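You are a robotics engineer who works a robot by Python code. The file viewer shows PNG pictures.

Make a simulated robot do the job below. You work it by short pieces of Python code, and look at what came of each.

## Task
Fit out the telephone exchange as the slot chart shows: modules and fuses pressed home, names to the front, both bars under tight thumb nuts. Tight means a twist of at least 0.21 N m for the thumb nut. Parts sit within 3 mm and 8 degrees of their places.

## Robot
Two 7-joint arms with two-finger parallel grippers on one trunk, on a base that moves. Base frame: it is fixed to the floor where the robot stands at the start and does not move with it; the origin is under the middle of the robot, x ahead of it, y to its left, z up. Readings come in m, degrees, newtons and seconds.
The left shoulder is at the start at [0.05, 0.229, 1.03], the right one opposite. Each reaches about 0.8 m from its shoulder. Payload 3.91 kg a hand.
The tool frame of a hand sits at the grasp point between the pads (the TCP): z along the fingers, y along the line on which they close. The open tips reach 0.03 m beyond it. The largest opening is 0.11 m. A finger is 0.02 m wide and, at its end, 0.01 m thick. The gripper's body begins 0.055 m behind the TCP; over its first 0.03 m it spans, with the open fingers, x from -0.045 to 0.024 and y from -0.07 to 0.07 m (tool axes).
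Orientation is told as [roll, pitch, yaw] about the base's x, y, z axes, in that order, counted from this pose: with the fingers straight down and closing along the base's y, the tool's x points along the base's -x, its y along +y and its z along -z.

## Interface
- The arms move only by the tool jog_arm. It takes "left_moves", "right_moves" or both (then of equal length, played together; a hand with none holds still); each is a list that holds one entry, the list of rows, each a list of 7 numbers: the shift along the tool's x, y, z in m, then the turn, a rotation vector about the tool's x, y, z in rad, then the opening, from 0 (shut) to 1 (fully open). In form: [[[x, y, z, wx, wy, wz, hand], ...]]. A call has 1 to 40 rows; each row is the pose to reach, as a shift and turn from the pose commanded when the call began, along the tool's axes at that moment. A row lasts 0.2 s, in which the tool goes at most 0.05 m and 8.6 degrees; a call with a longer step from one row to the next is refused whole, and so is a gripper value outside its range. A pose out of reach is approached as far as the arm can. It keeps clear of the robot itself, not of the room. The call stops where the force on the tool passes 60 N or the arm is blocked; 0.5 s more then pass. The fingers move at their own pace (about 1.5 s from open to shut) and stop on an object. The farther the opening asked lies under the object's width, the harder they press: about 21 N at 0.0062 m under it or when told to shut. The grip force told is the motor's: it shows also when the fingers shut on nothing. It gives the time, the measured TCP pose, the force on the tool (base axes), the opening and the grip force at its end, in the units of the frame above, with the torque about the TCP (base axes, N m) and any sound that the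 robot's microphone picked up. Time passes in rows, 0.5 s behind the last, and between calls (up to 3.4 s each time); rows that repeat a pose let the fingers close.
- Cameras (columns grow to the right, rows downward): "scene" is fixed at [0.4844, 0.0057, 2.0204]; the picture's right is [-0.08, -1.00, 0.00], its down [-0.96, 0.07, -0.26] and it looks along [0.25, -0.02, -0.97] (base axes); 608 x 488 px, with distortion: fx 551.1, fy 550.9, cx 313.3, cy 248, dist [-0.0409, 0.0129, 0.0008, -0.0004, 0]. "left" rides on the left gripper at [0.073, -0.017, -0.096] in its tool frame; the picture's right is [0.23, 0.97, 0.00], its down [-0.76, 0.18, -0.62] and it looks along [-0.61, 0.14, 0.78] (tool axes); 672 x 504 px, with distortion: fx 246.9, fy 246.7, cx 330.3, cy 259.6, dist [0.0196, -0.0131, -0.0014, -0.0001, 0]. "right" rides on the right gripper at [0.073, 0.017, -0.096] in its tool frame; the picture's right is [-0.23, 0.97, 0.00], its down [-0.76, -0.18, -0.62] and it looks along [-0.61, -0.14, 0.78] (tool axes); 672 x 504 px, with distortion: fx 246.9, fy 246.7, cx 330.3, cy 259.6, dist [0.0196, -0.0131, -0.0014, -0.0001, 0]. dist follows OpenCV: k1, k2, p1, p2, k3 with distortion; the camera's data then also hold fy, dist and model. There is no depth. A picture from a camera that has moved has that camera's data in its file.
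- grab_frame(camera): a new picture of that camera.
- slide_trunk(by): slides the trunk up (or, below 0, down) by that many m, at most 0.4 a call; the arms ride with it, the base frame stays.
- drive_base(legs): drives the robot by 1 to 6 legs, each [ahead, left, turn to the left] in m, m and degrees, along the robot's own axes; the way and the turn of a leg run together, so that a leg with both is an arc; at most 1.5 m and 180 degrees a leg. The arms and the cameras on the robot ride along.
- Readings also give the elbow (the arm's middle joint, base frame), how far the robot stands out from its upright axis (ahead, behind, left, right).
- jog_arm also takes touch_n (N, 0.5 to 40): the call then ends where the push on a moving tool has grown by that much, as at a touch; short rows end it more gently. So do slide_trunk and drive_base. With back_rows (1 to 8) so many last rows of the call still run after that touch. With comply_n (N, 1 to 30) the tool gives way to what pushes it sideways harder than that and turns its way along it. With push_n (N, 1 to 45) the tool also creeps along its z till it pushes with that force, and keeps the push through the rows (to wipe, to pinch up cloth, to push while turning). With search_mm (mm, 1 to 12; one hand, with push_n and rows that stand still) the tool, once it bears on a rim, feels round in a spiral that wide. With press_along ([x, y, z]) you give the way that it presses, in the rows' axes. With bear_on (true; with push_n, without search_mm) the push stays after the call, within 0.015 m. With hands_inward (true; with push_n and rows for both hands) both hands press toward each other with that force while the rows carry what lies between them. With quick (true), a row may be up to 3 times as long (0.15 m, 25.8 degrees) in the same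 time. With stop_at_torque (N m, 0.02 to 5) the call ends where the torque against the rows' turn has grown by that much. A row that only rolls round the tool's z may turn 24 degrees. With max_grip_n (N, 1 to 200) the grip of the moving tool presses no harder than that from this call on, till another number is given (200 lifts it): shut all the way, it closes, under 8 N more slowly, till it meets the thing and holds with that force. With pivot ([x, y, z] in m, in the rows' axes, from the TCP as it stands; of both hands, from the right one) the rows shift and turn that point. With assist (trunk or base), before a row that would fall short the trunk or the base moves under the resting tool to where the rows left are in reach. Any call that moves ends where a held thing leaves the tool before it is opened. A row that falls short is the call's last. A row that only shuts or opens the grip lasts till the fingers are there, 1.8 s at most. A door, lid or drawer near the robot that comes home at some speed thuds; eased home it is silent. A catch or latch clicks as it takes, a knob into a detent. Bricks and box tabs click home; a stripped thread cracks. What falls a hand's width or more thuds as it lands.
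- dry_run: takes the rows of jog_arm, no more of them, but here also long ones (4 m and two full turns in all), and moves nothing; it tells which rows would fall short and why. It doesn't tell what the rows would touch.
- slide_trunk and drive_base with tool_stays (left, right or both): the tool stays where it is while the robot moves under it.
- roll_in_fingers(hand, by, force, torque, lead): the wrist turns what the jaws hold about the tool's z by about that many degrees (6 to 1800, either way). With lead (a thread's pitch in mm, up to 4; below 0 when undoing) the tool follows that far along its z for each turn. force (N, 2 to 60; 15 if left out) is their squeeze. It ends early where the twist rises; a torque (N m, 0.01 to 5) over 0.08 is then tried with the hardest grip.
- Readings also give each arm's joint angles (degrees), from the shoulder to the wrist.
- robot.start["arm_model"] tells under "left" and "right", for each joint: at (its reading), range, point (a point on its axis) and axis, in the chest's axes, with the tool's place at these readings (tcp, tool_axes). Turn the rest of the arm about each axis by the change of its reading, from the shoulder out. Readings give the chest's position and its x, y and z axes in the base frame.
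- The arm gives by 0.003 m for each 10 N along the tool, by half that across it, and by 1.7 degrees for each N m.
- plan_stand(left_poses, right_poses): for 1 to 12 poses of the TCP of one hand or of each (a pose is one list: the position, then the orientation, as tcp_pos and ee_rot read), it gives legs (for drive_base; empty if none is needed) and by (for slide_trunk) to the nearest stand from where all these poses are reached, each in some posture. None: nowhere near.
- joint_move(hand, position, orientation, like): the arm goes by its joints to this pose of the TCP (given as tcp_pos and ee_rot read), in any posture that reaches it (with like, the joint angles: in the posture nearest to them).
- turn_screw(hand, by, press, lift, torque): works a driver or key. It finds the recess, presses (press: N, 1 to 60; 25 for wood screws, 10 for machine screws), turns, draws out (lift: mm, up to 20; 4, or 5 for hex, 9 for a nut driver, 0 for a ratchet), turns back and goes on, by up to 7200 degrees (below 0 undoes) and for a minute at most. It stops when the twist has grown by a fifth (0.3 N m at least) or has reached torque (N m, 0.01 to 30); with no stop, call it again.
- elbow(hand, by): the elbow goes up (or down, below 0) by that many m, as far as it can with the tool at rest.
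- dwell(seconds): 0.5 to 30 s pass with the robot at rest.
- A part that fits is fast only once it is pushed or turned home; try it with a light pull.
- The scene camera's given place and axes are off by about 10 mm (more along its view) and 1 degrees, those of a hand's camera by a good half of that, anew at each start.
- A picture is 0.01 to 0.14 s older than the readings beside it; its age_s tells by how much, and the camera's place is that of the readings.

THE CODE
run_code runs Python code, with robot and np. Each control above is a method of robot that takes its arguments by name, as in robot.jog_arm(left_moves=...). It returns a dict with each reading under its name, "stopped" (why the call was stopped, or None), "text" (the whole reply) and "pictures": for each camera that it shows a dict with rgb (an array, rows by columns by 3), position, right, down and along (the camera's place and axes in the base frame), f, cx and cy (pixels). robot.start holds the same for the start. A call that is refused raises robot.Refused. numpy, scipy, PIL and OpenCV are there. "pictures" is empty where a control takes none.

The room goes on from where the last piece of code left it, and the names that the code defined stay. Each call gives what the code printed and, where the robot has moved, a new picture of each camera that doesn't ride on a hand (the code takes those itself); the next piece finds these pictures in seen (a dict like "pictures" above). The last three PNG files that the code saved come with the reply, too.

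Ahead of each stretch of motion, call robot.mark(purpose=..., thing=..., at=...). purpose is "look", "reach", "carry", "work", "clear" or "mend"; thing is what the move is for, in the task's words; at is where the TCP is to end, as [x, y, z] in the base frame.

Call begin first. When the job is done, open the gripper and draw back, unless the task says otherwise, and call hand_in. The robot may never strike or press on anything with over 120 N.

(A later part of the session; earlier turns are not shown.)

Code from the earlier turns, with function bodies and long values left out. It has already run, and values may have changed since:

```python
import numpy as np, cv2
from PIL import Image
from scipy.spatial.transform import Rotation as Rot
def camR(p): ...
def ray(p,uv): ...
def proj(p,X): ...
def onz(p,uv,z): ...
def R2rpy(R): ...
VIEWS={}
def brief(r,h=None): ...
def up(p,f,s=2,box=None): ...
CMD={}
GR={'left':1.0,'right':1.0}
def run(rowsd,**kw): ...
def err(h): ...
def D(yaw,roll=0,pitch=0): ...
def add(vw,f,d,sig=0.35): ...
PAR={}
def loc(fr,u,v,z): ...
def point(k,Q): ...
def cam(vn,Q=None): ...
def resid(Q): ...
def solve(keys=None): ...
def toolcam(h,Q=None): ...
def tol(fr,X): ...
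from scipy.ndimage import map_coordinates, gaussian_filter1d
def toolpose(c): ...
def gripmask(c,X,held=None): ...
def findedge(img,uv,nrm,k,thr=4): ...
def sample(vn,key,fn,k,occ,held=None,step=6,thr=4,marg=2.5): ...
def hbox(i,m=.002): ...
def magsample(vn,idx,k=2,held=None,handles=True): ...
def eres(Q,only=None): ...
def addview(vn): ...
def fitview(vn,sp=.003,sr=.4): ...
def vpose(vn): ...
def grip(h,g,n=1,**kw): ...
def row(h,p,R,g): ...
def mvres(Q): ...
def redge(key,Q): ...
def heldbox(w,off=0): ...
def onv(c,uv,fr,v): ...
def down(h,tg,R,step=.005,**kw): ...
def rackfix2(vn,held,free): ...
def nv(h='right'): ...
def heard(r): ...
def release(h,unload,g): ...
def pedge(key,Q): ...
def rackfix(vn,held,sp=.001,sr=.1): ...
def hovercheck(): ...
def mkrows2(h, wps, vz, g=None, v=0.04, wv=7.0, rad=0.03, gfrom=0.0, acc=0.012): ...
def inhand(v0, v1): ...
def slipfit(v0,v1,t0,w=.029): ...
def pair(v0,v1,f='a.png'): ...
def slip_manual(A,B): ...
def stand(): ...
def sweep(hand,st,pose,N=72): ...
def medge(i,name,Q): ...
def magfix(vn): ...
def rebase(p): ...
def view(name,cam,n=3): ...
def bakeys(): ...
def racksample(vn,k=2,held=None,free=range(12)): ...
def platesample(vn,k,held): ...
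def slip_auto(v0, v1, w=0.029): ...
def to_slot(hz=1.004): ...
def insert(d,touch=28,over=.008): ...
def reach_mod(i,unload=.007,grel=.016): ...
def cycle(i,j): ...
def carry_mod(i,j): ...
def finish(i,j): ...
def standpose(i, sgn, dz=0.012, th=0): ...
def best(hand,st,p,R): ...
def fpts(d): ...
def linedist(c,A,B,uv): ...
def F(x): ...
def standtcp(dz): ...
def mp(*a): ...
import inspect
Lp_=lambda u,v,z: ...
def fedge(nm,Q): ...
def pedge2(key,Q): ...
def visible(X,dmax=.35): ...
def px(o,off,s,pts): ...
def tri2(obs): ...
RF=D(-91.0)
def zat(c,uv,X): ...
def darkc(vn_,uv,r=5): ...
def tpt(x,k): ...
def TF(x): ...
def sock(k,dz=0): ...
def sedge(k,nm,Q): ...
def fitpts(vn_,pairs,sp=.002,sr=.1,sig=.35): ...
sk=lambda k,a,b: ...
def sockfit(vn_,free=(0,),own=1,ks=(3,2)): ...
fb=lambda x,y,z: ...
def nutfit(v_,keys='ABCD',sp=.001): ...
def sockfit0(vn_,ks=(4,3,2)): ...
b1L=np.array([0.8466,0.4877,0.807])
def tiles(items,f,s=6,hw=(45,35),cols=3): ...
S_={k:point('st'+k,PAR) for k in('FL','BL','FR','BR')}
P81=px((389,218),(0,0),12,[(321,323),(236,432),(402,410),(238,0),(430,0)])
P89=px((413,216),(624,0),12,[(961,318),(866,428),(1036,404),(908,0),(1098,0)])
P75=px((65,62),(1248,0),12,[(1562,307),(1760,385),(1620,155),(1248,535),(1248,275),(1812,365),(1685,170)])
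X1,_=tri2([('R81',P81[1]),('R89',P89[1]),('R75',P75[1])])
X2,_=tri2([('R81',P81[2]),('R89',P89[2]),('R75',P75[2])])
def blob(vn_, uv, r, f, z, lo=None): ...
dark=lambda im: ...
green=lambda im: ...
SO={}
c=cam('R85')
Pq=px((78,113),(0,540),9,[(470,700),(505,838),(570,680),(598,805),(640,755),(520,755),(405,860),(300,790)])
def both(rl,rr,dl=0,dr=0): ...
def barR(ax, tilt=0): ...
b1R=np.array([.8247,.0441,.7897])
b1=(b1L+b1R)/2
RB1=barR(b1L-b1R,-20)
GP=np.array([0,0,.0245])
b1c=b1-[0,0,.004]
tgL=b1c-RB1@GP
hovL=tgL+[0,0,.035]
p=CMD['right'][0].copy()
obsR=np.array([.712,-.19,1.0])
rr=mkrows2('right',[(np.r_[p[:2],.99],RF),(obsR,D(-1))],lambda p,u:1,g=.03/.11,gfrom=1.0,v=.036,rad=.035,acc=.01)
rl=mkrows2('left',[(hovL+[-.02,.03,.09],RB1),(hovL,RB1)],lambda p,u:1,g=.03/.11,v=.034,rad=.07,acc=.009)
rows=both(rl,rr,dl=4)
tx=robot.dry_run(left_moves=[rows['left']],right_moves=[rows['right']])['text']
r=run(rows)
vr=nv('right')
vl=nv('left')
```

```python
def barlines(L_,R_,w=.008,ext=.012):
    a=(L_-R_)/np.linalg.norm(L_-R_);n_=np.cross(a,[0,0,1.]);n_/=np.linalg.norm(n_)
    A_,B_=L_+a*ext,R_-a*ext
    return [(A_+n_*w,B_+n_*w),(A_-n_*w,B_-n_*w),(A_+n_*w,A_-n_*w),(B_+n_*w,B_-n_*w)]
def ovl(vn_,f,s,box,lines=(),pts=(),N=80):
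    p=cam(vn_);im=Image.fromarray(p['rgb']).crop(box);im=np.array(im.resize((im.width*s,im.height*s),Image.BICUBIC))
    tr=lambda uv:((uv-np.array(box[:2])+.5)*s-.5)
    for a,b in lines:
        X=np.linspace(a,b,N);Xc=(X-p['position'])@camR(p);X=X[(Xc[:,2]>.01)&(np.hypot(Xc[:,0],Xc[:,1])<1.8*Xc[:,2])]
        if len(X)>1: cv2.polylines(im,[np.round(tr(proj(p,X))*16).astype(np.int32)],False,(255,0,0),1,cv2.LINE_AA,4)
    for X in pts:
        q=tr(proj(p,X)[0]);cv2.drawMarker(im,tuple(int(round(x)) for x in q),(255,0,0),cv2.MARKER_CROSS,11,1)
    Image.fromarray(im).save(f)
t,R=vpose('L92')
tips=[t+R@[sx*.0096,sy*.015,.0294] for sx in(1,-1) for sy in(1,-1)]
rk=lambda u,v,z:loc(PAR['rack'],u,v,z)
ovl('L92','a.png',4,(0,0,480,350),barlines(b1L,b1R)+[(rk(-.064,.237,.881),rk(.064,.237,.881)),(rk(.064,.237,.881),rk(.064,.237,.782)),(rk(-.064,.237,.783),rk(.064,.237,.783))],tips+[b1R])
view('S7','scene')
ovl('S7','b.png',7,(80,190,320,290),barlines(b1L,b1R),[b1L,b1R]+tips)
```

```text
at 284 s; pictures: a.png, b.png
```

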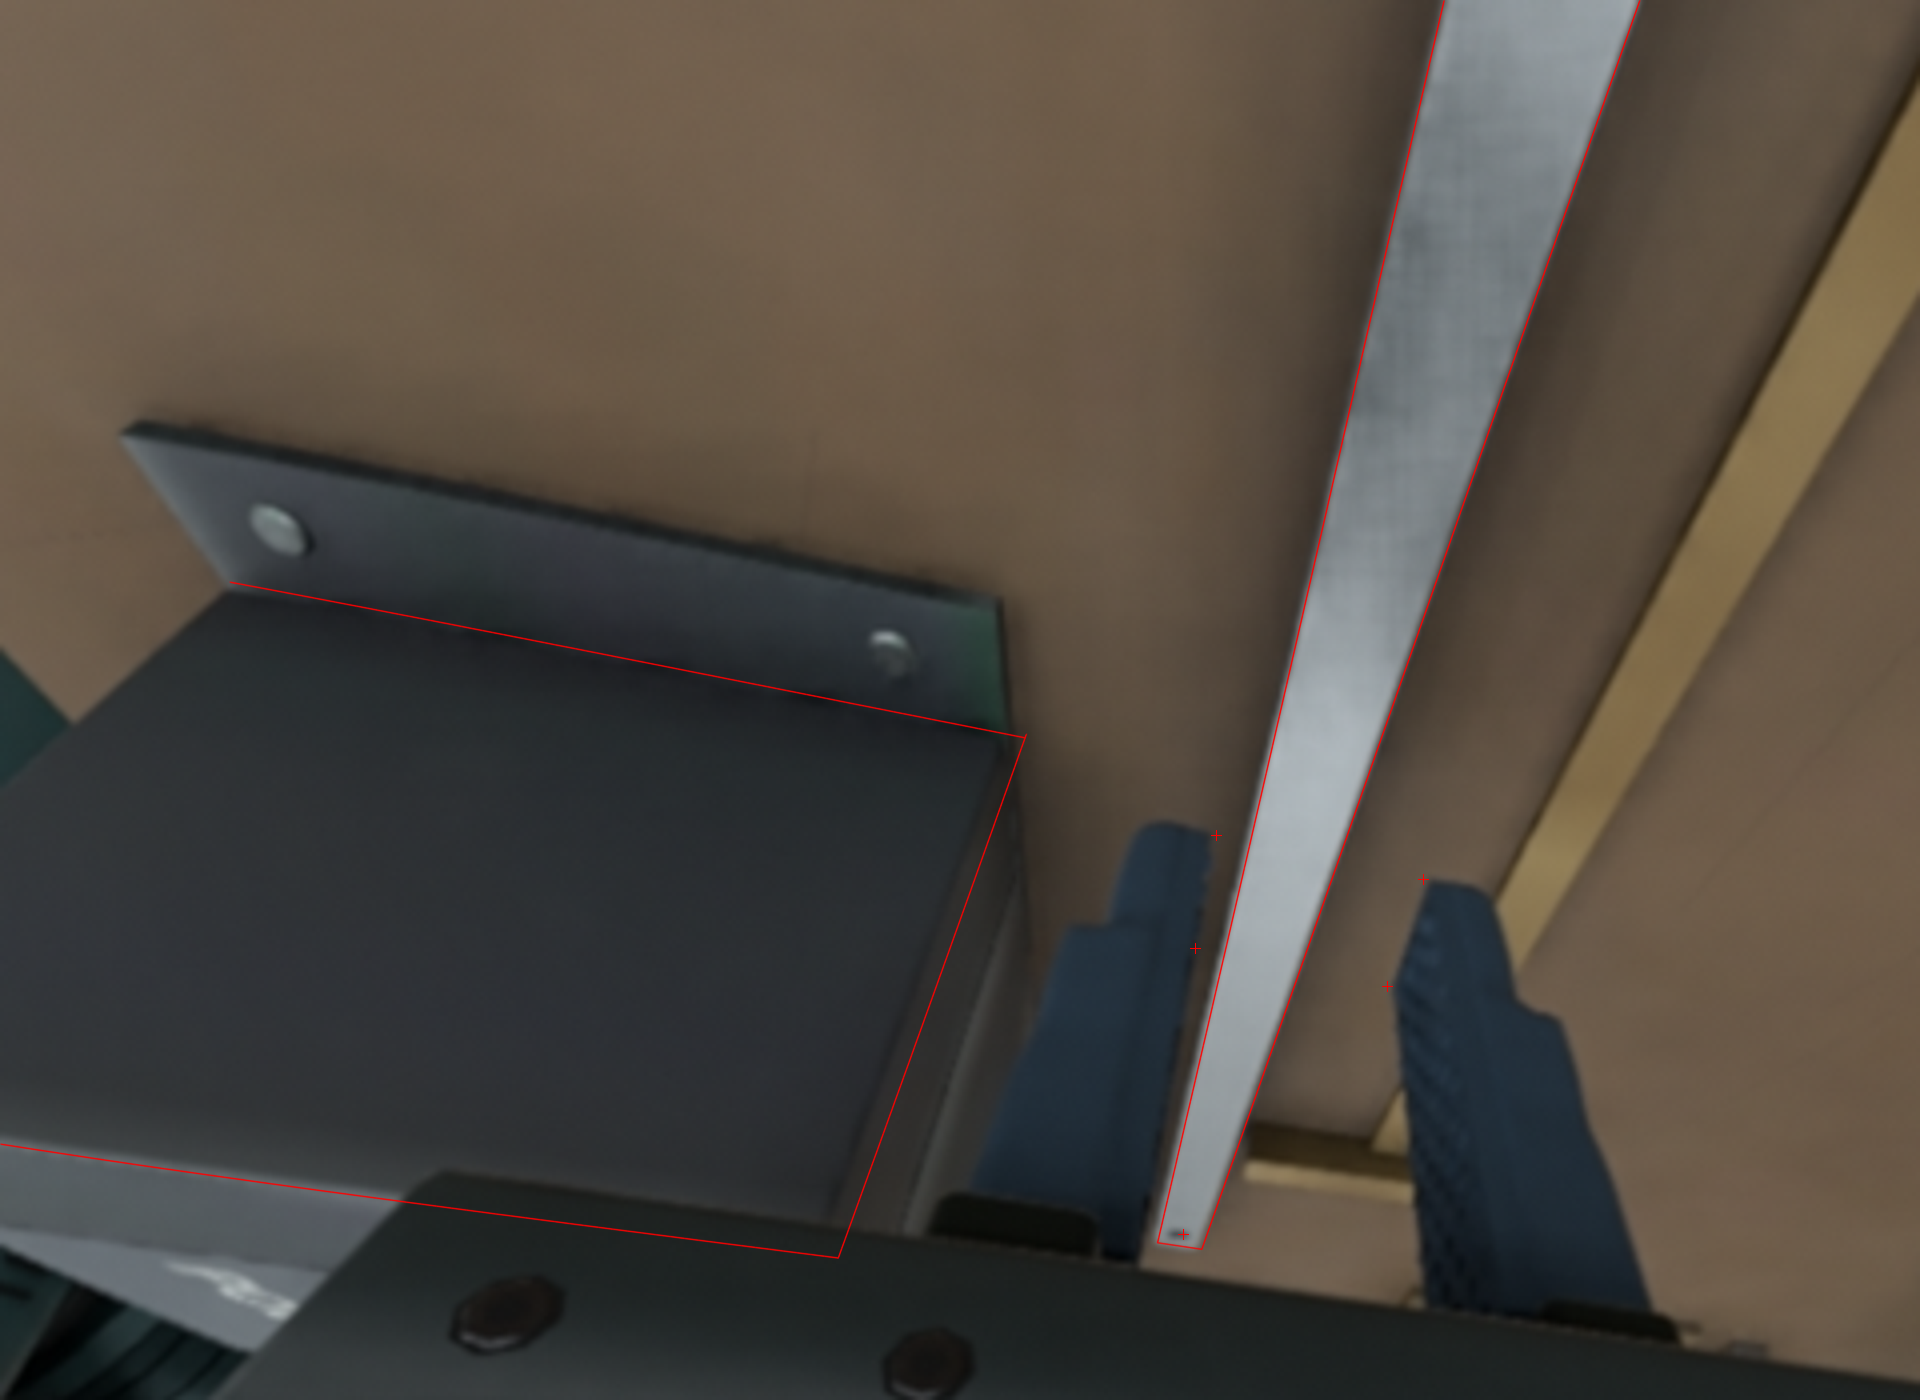

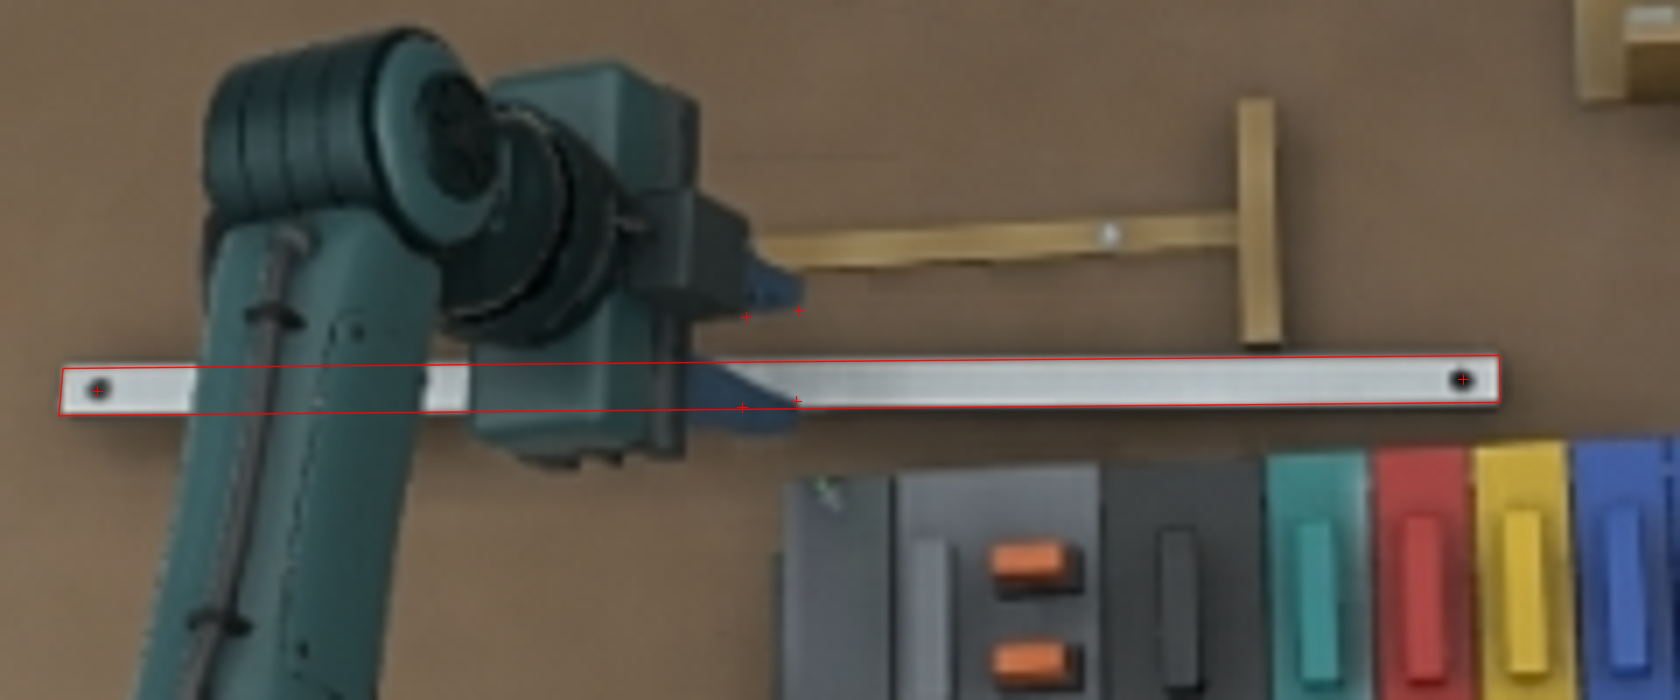

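```python
r=down('left',tgL+[-.0004,0,-.001],RB1,step=.006,touch_n=4)
r=run({'left':[[0,0,0,0,0,0,0.]]});brief(r,'left')
vgL=nv('left');addview(vgL);view('S8','scene')
t,R=vpose(vgL);HL=R.T@(b1L-t);HR=R.T@(b1R-t);print(vgL,HL*1000,HR*1000)
ovl(vgL,'a.png',4,(0,0,480,350),barlines(b1L,b1R),[b1R])
ovl('S8','b.png',7,(80,190,320,290),barlines(b1L,b1R),[b1L,b1R])
```

```text
t=285.9 stop=None
 left: p=[0.8364, 0.2718, 0.8169] e=[0.2, -18.0, -92.7] F=[0.1, 0.2, -0.1] T=[-0.01, 0.0, 0.0] w=0.0299 g=0.1 q=[71.4, 17.2, -87.2, 37.3, 99.8, -75.4, -96.6]
 meas-cmd [ 0.78 -1.57  0.22] [-0.24 -0.18  0.19]
t=286.7 stop=None
 left: p=[0.8365, 0.2718, 0.8169] e=[0.2, -18.0, -92.7] F=[0.9, 0.1, 0.4] T=[0.05, 0.01, -0.02] w=0.0157 g=21.2 q=[71.4, 17.2, -87.2, 37.4, 99.8, -75.3, -96.6]
L93 [208.6169   0.1188 -57.3742] [-208.4386   -1.397    96.3213]
at 287 s; pictures: scene, a.png, b.png
```

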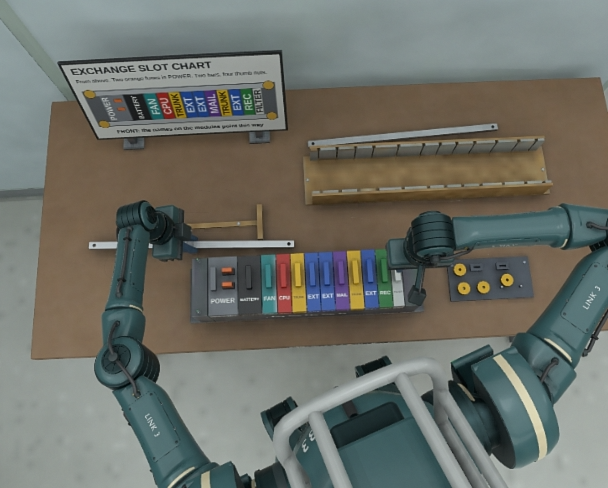

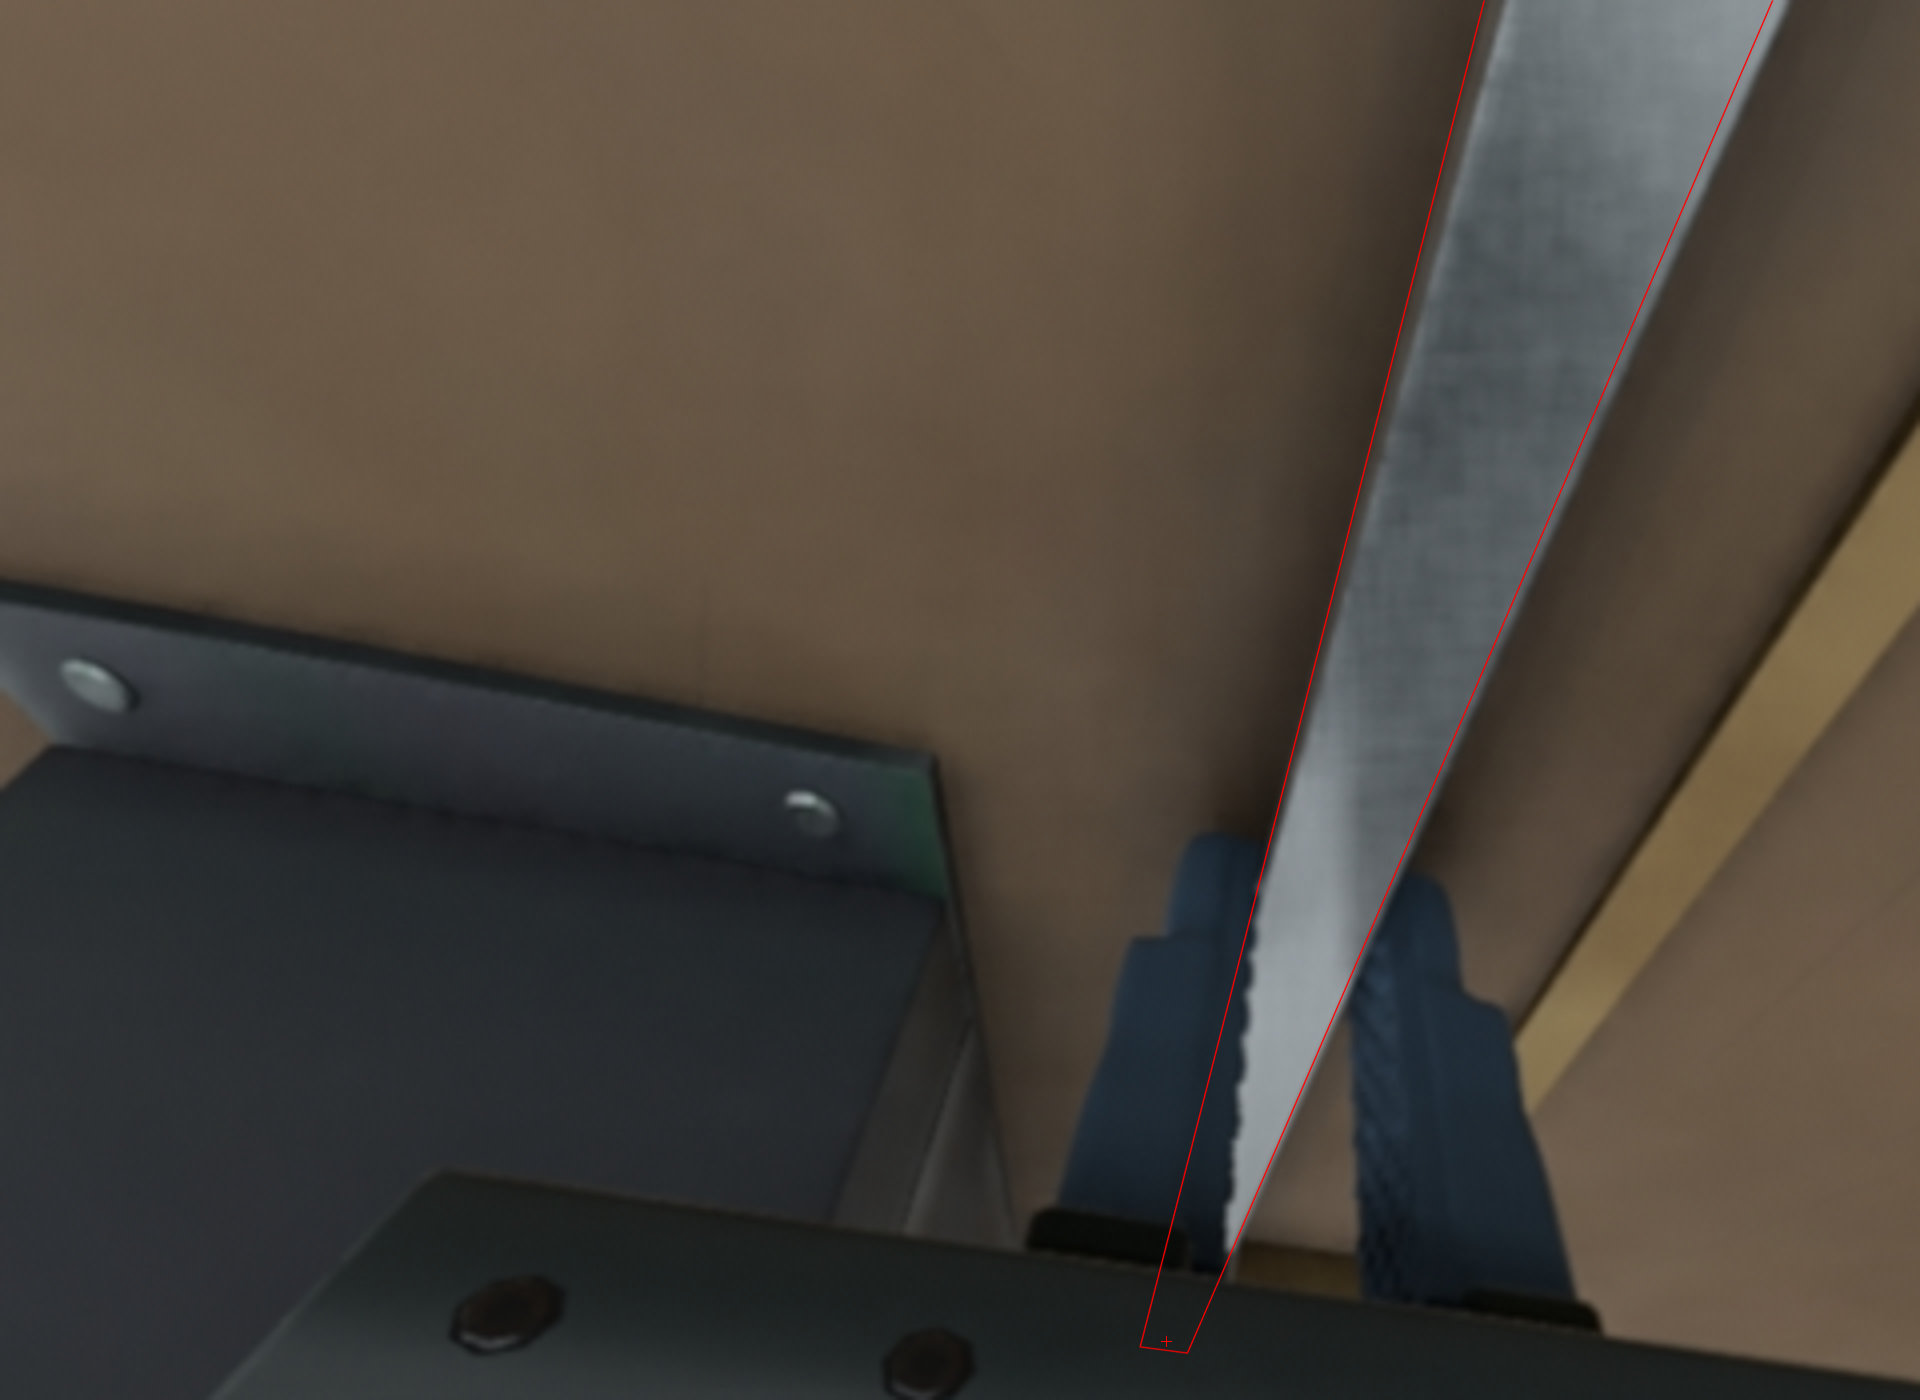

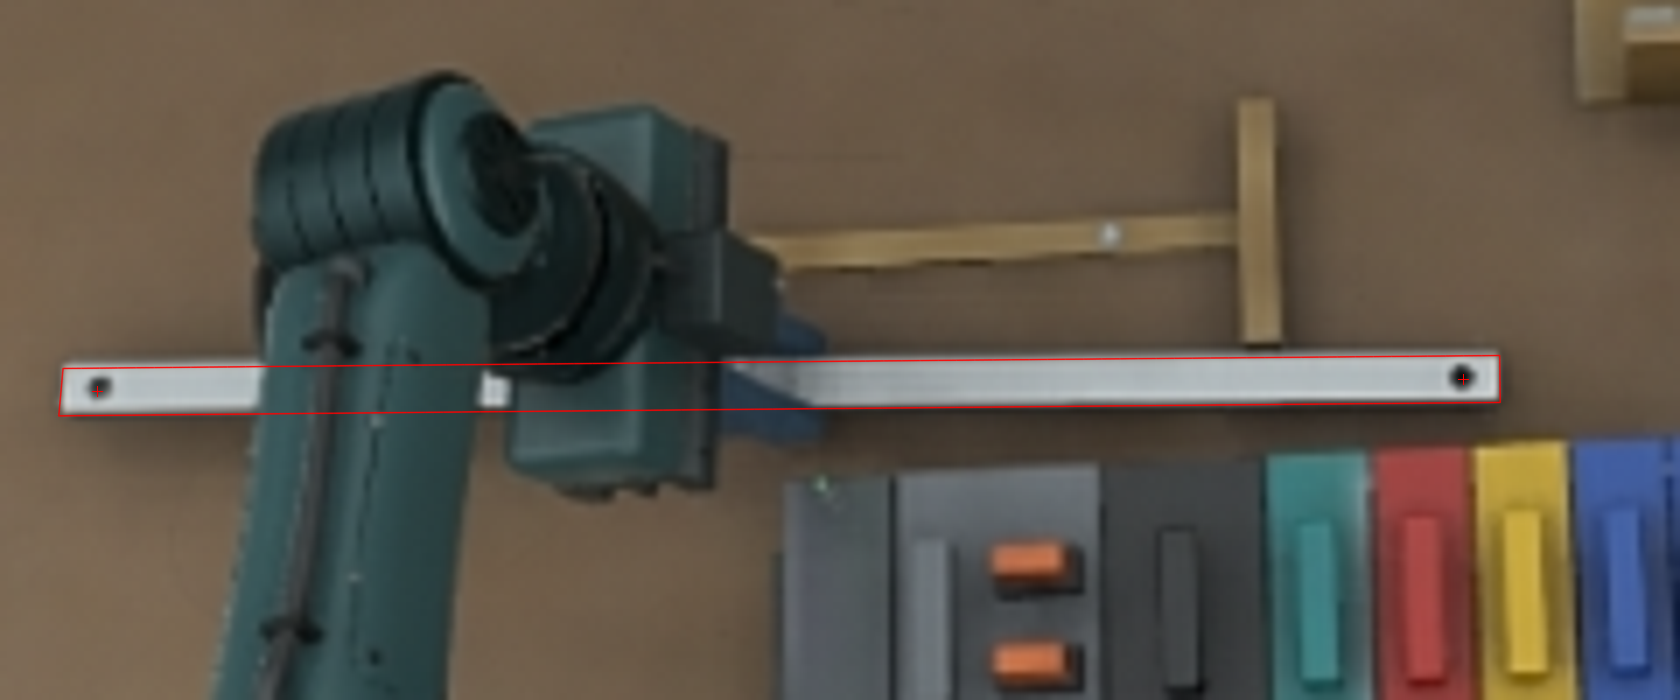

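```python
HL=HL+[0,.0009,0];HR=HR+[0,.0009,0]
def barpose(HL,HR,A_,B_,Rref):
    # tool pose that puts the held holes HL,HR on the world points A_,B_, with the closing axis level
    def fr(a,y):
        a=a/np.linalg.norm(a);y=y-a*(a@y);y/=np.linalg.norm(y);return np.c_[a,y,np.cross(a,y)]
    aw=A_-B_;yw=np.cross([0,0,-1.],aw);yw*=np.sign(yw@Rref[:,1])
    R=fr(aw,yw)@fr(HL-HR,np.array([0,1.,0])).T
    return (A_+B_)/2-R@(HL+HR)/2,R
dz=np.array([0,0,1.])
pT,RT=barpose(HL,HR,S_['FL']+dz*.017,S_['FR']+dz*.017,RB1);print(pT,R2rpy(RT))
robot.mark(purpose='carry',thing='first bar',at=(pT-dz*.03).tolist())
r=down('left',CMD['left'][0]+dz*.025,RB1,step=.005,touch_n=12)
v1=nv('left');view('S9','scene')
t,R=vpose(v1);ovl('S9','b.png',7,(80,190,320,290),barlines(t+R@HL,t+R@HR),[t+R@HL,t+R@HR])
Image.fromarray(np.hstack([VIEWS[v_]['rgb'][0:330,270:470] for v_ in(vgL,v1)])).resize((1600,1320),Image.BICUBIC).save('a.png')
print(robot.dwell.__doc__ if False else '')
```

```text
[0.662  0.0197 0.9372] [  0.     -20.2301 -90.8244]
t=288.3 stop=None
 left: p=[0.8368, 0.2735, 0.8429] e=[0.2, -18.0, -92.7] F=[0.2, -0.3, -1.8] T=[0.04, 0.0, -0.02] w=0.0157 g=20.8 q=[73.3, 19.9, -86.5, 42.6, 99.3, -77.2, -93.4]
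 meas-cmd [1.18 0.13 1.22] [-0.24 -0.18  0.19]
at 288 s; pictures: scene, b.png, a.png
```

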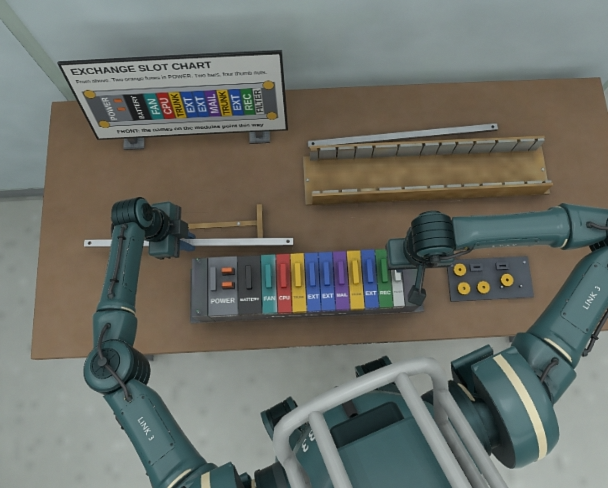

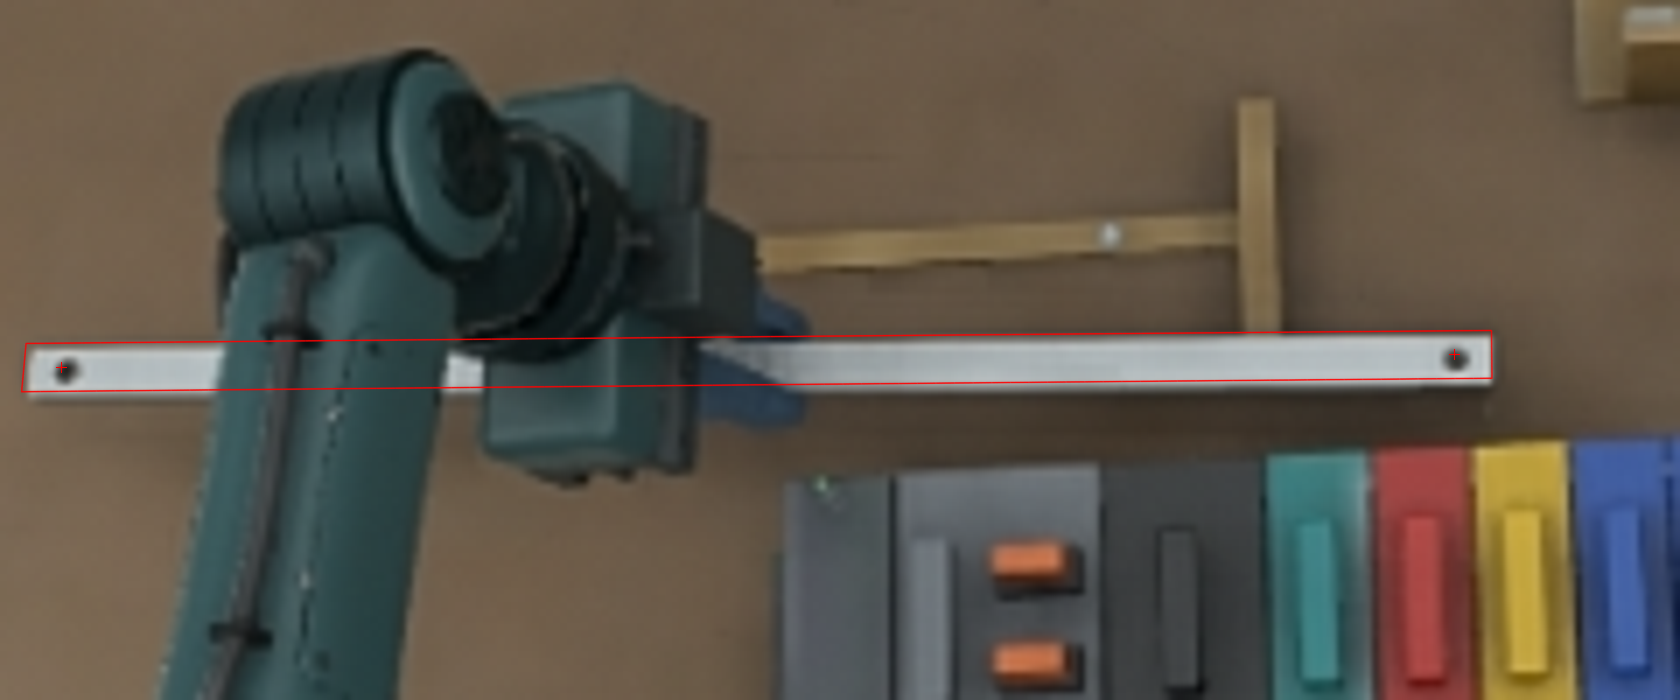

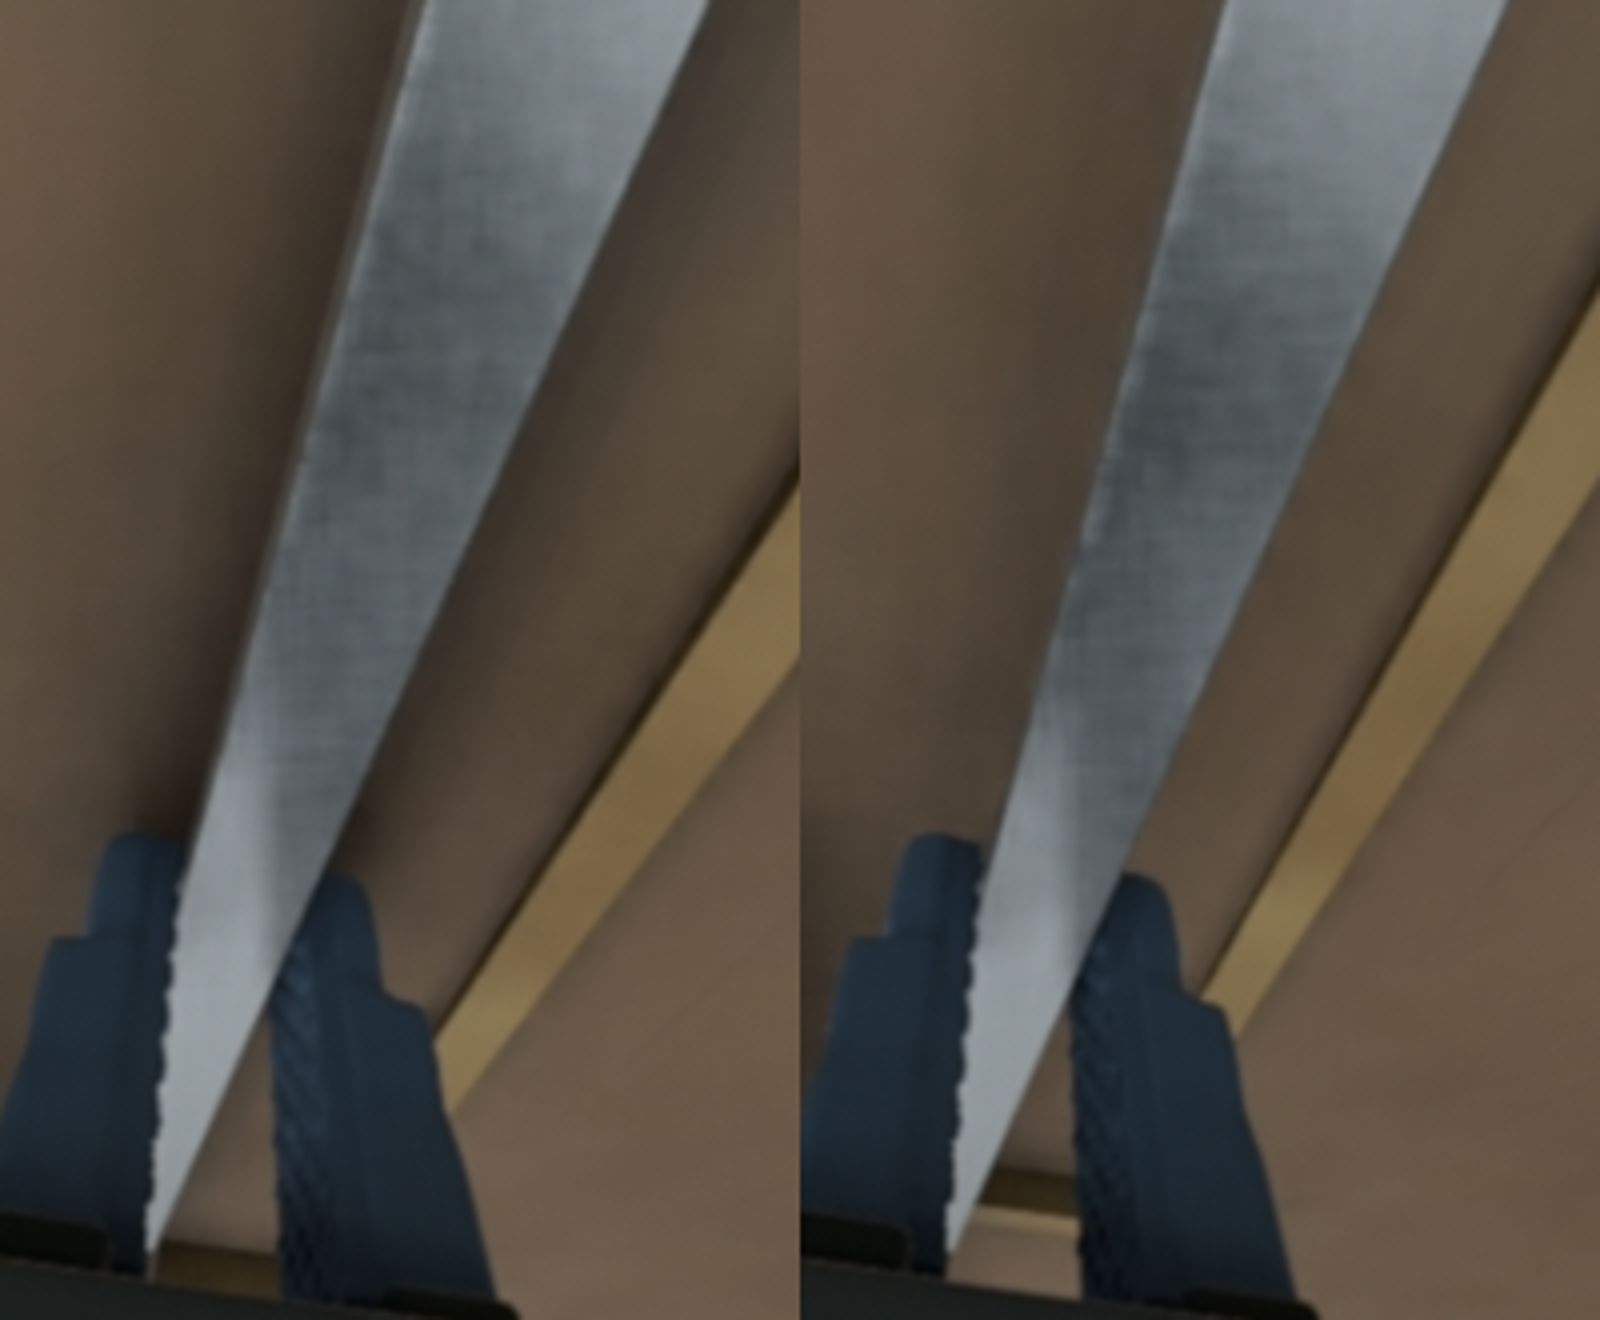

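```python
p0=CMD['left'][0]
wps=[(np.r_[p0[:2],.954],RT),(np.r_[pT[:2],.954],RT),(pT,RT)]
rows=mkrows2('left',wps,lambda p,u:1,v=.018,rad=[.03,.015],acc=.004)
tx=robot.dry_run(left_moves=[rows])['text'];print(len(rows),tx);assert tx.startswith('every row')
r=run({'left':rows});brief(r);heard(r);print(err('left'))
vl=nv('left');vr=nv('right');view('S10','scene',5);addview(vl);addview(vr);print(vl,vr)
t,R=vpose(vl);BL_=barlines(t+R@HL,t+R@HR)
ovl(vr,'a.png',4,(200,0,672,260),BL_,[t+R@HR,S_['FR'],S_['BR']])
ovl(vl,'b.png',3,(60,0,672,400),BL_)
ovl('S10','c.png',7,(180,230,440,340),BL_,[t+R@HL,t+R@HR])
```

```text
28 every row is in reach
t=294.3 stop=None
 left: p=[0.6616, 0.0188, 0.9393] e=[0.2, -20.5, -91.0] F=[-1.1, 0.0, -1.3] T=[0.0, 0.03, -0.02] w=0.0157 g=20.9 q=[80.8, 25.8, -91.8, 113.5, 88.2, -69.1, -24.5]
 right: p=[0.7121, -0.1903, 0.9993] e=[0.1, -0.1, -0.9] F=[-0.3, 1.1, 0.7] T=[0.01, -0.01, 0.0] w=0.03 g=0.1 q=[97.0, 66.0, -94.9, 135.9, -86.9, 88.9, -89.3]
(array([-0.45, -0.87,  2.12]), array([-0.27, -0.18, -0.11]))
L95 R96
at 294 s; pictures: scene, a.png, b.png, c.png
```

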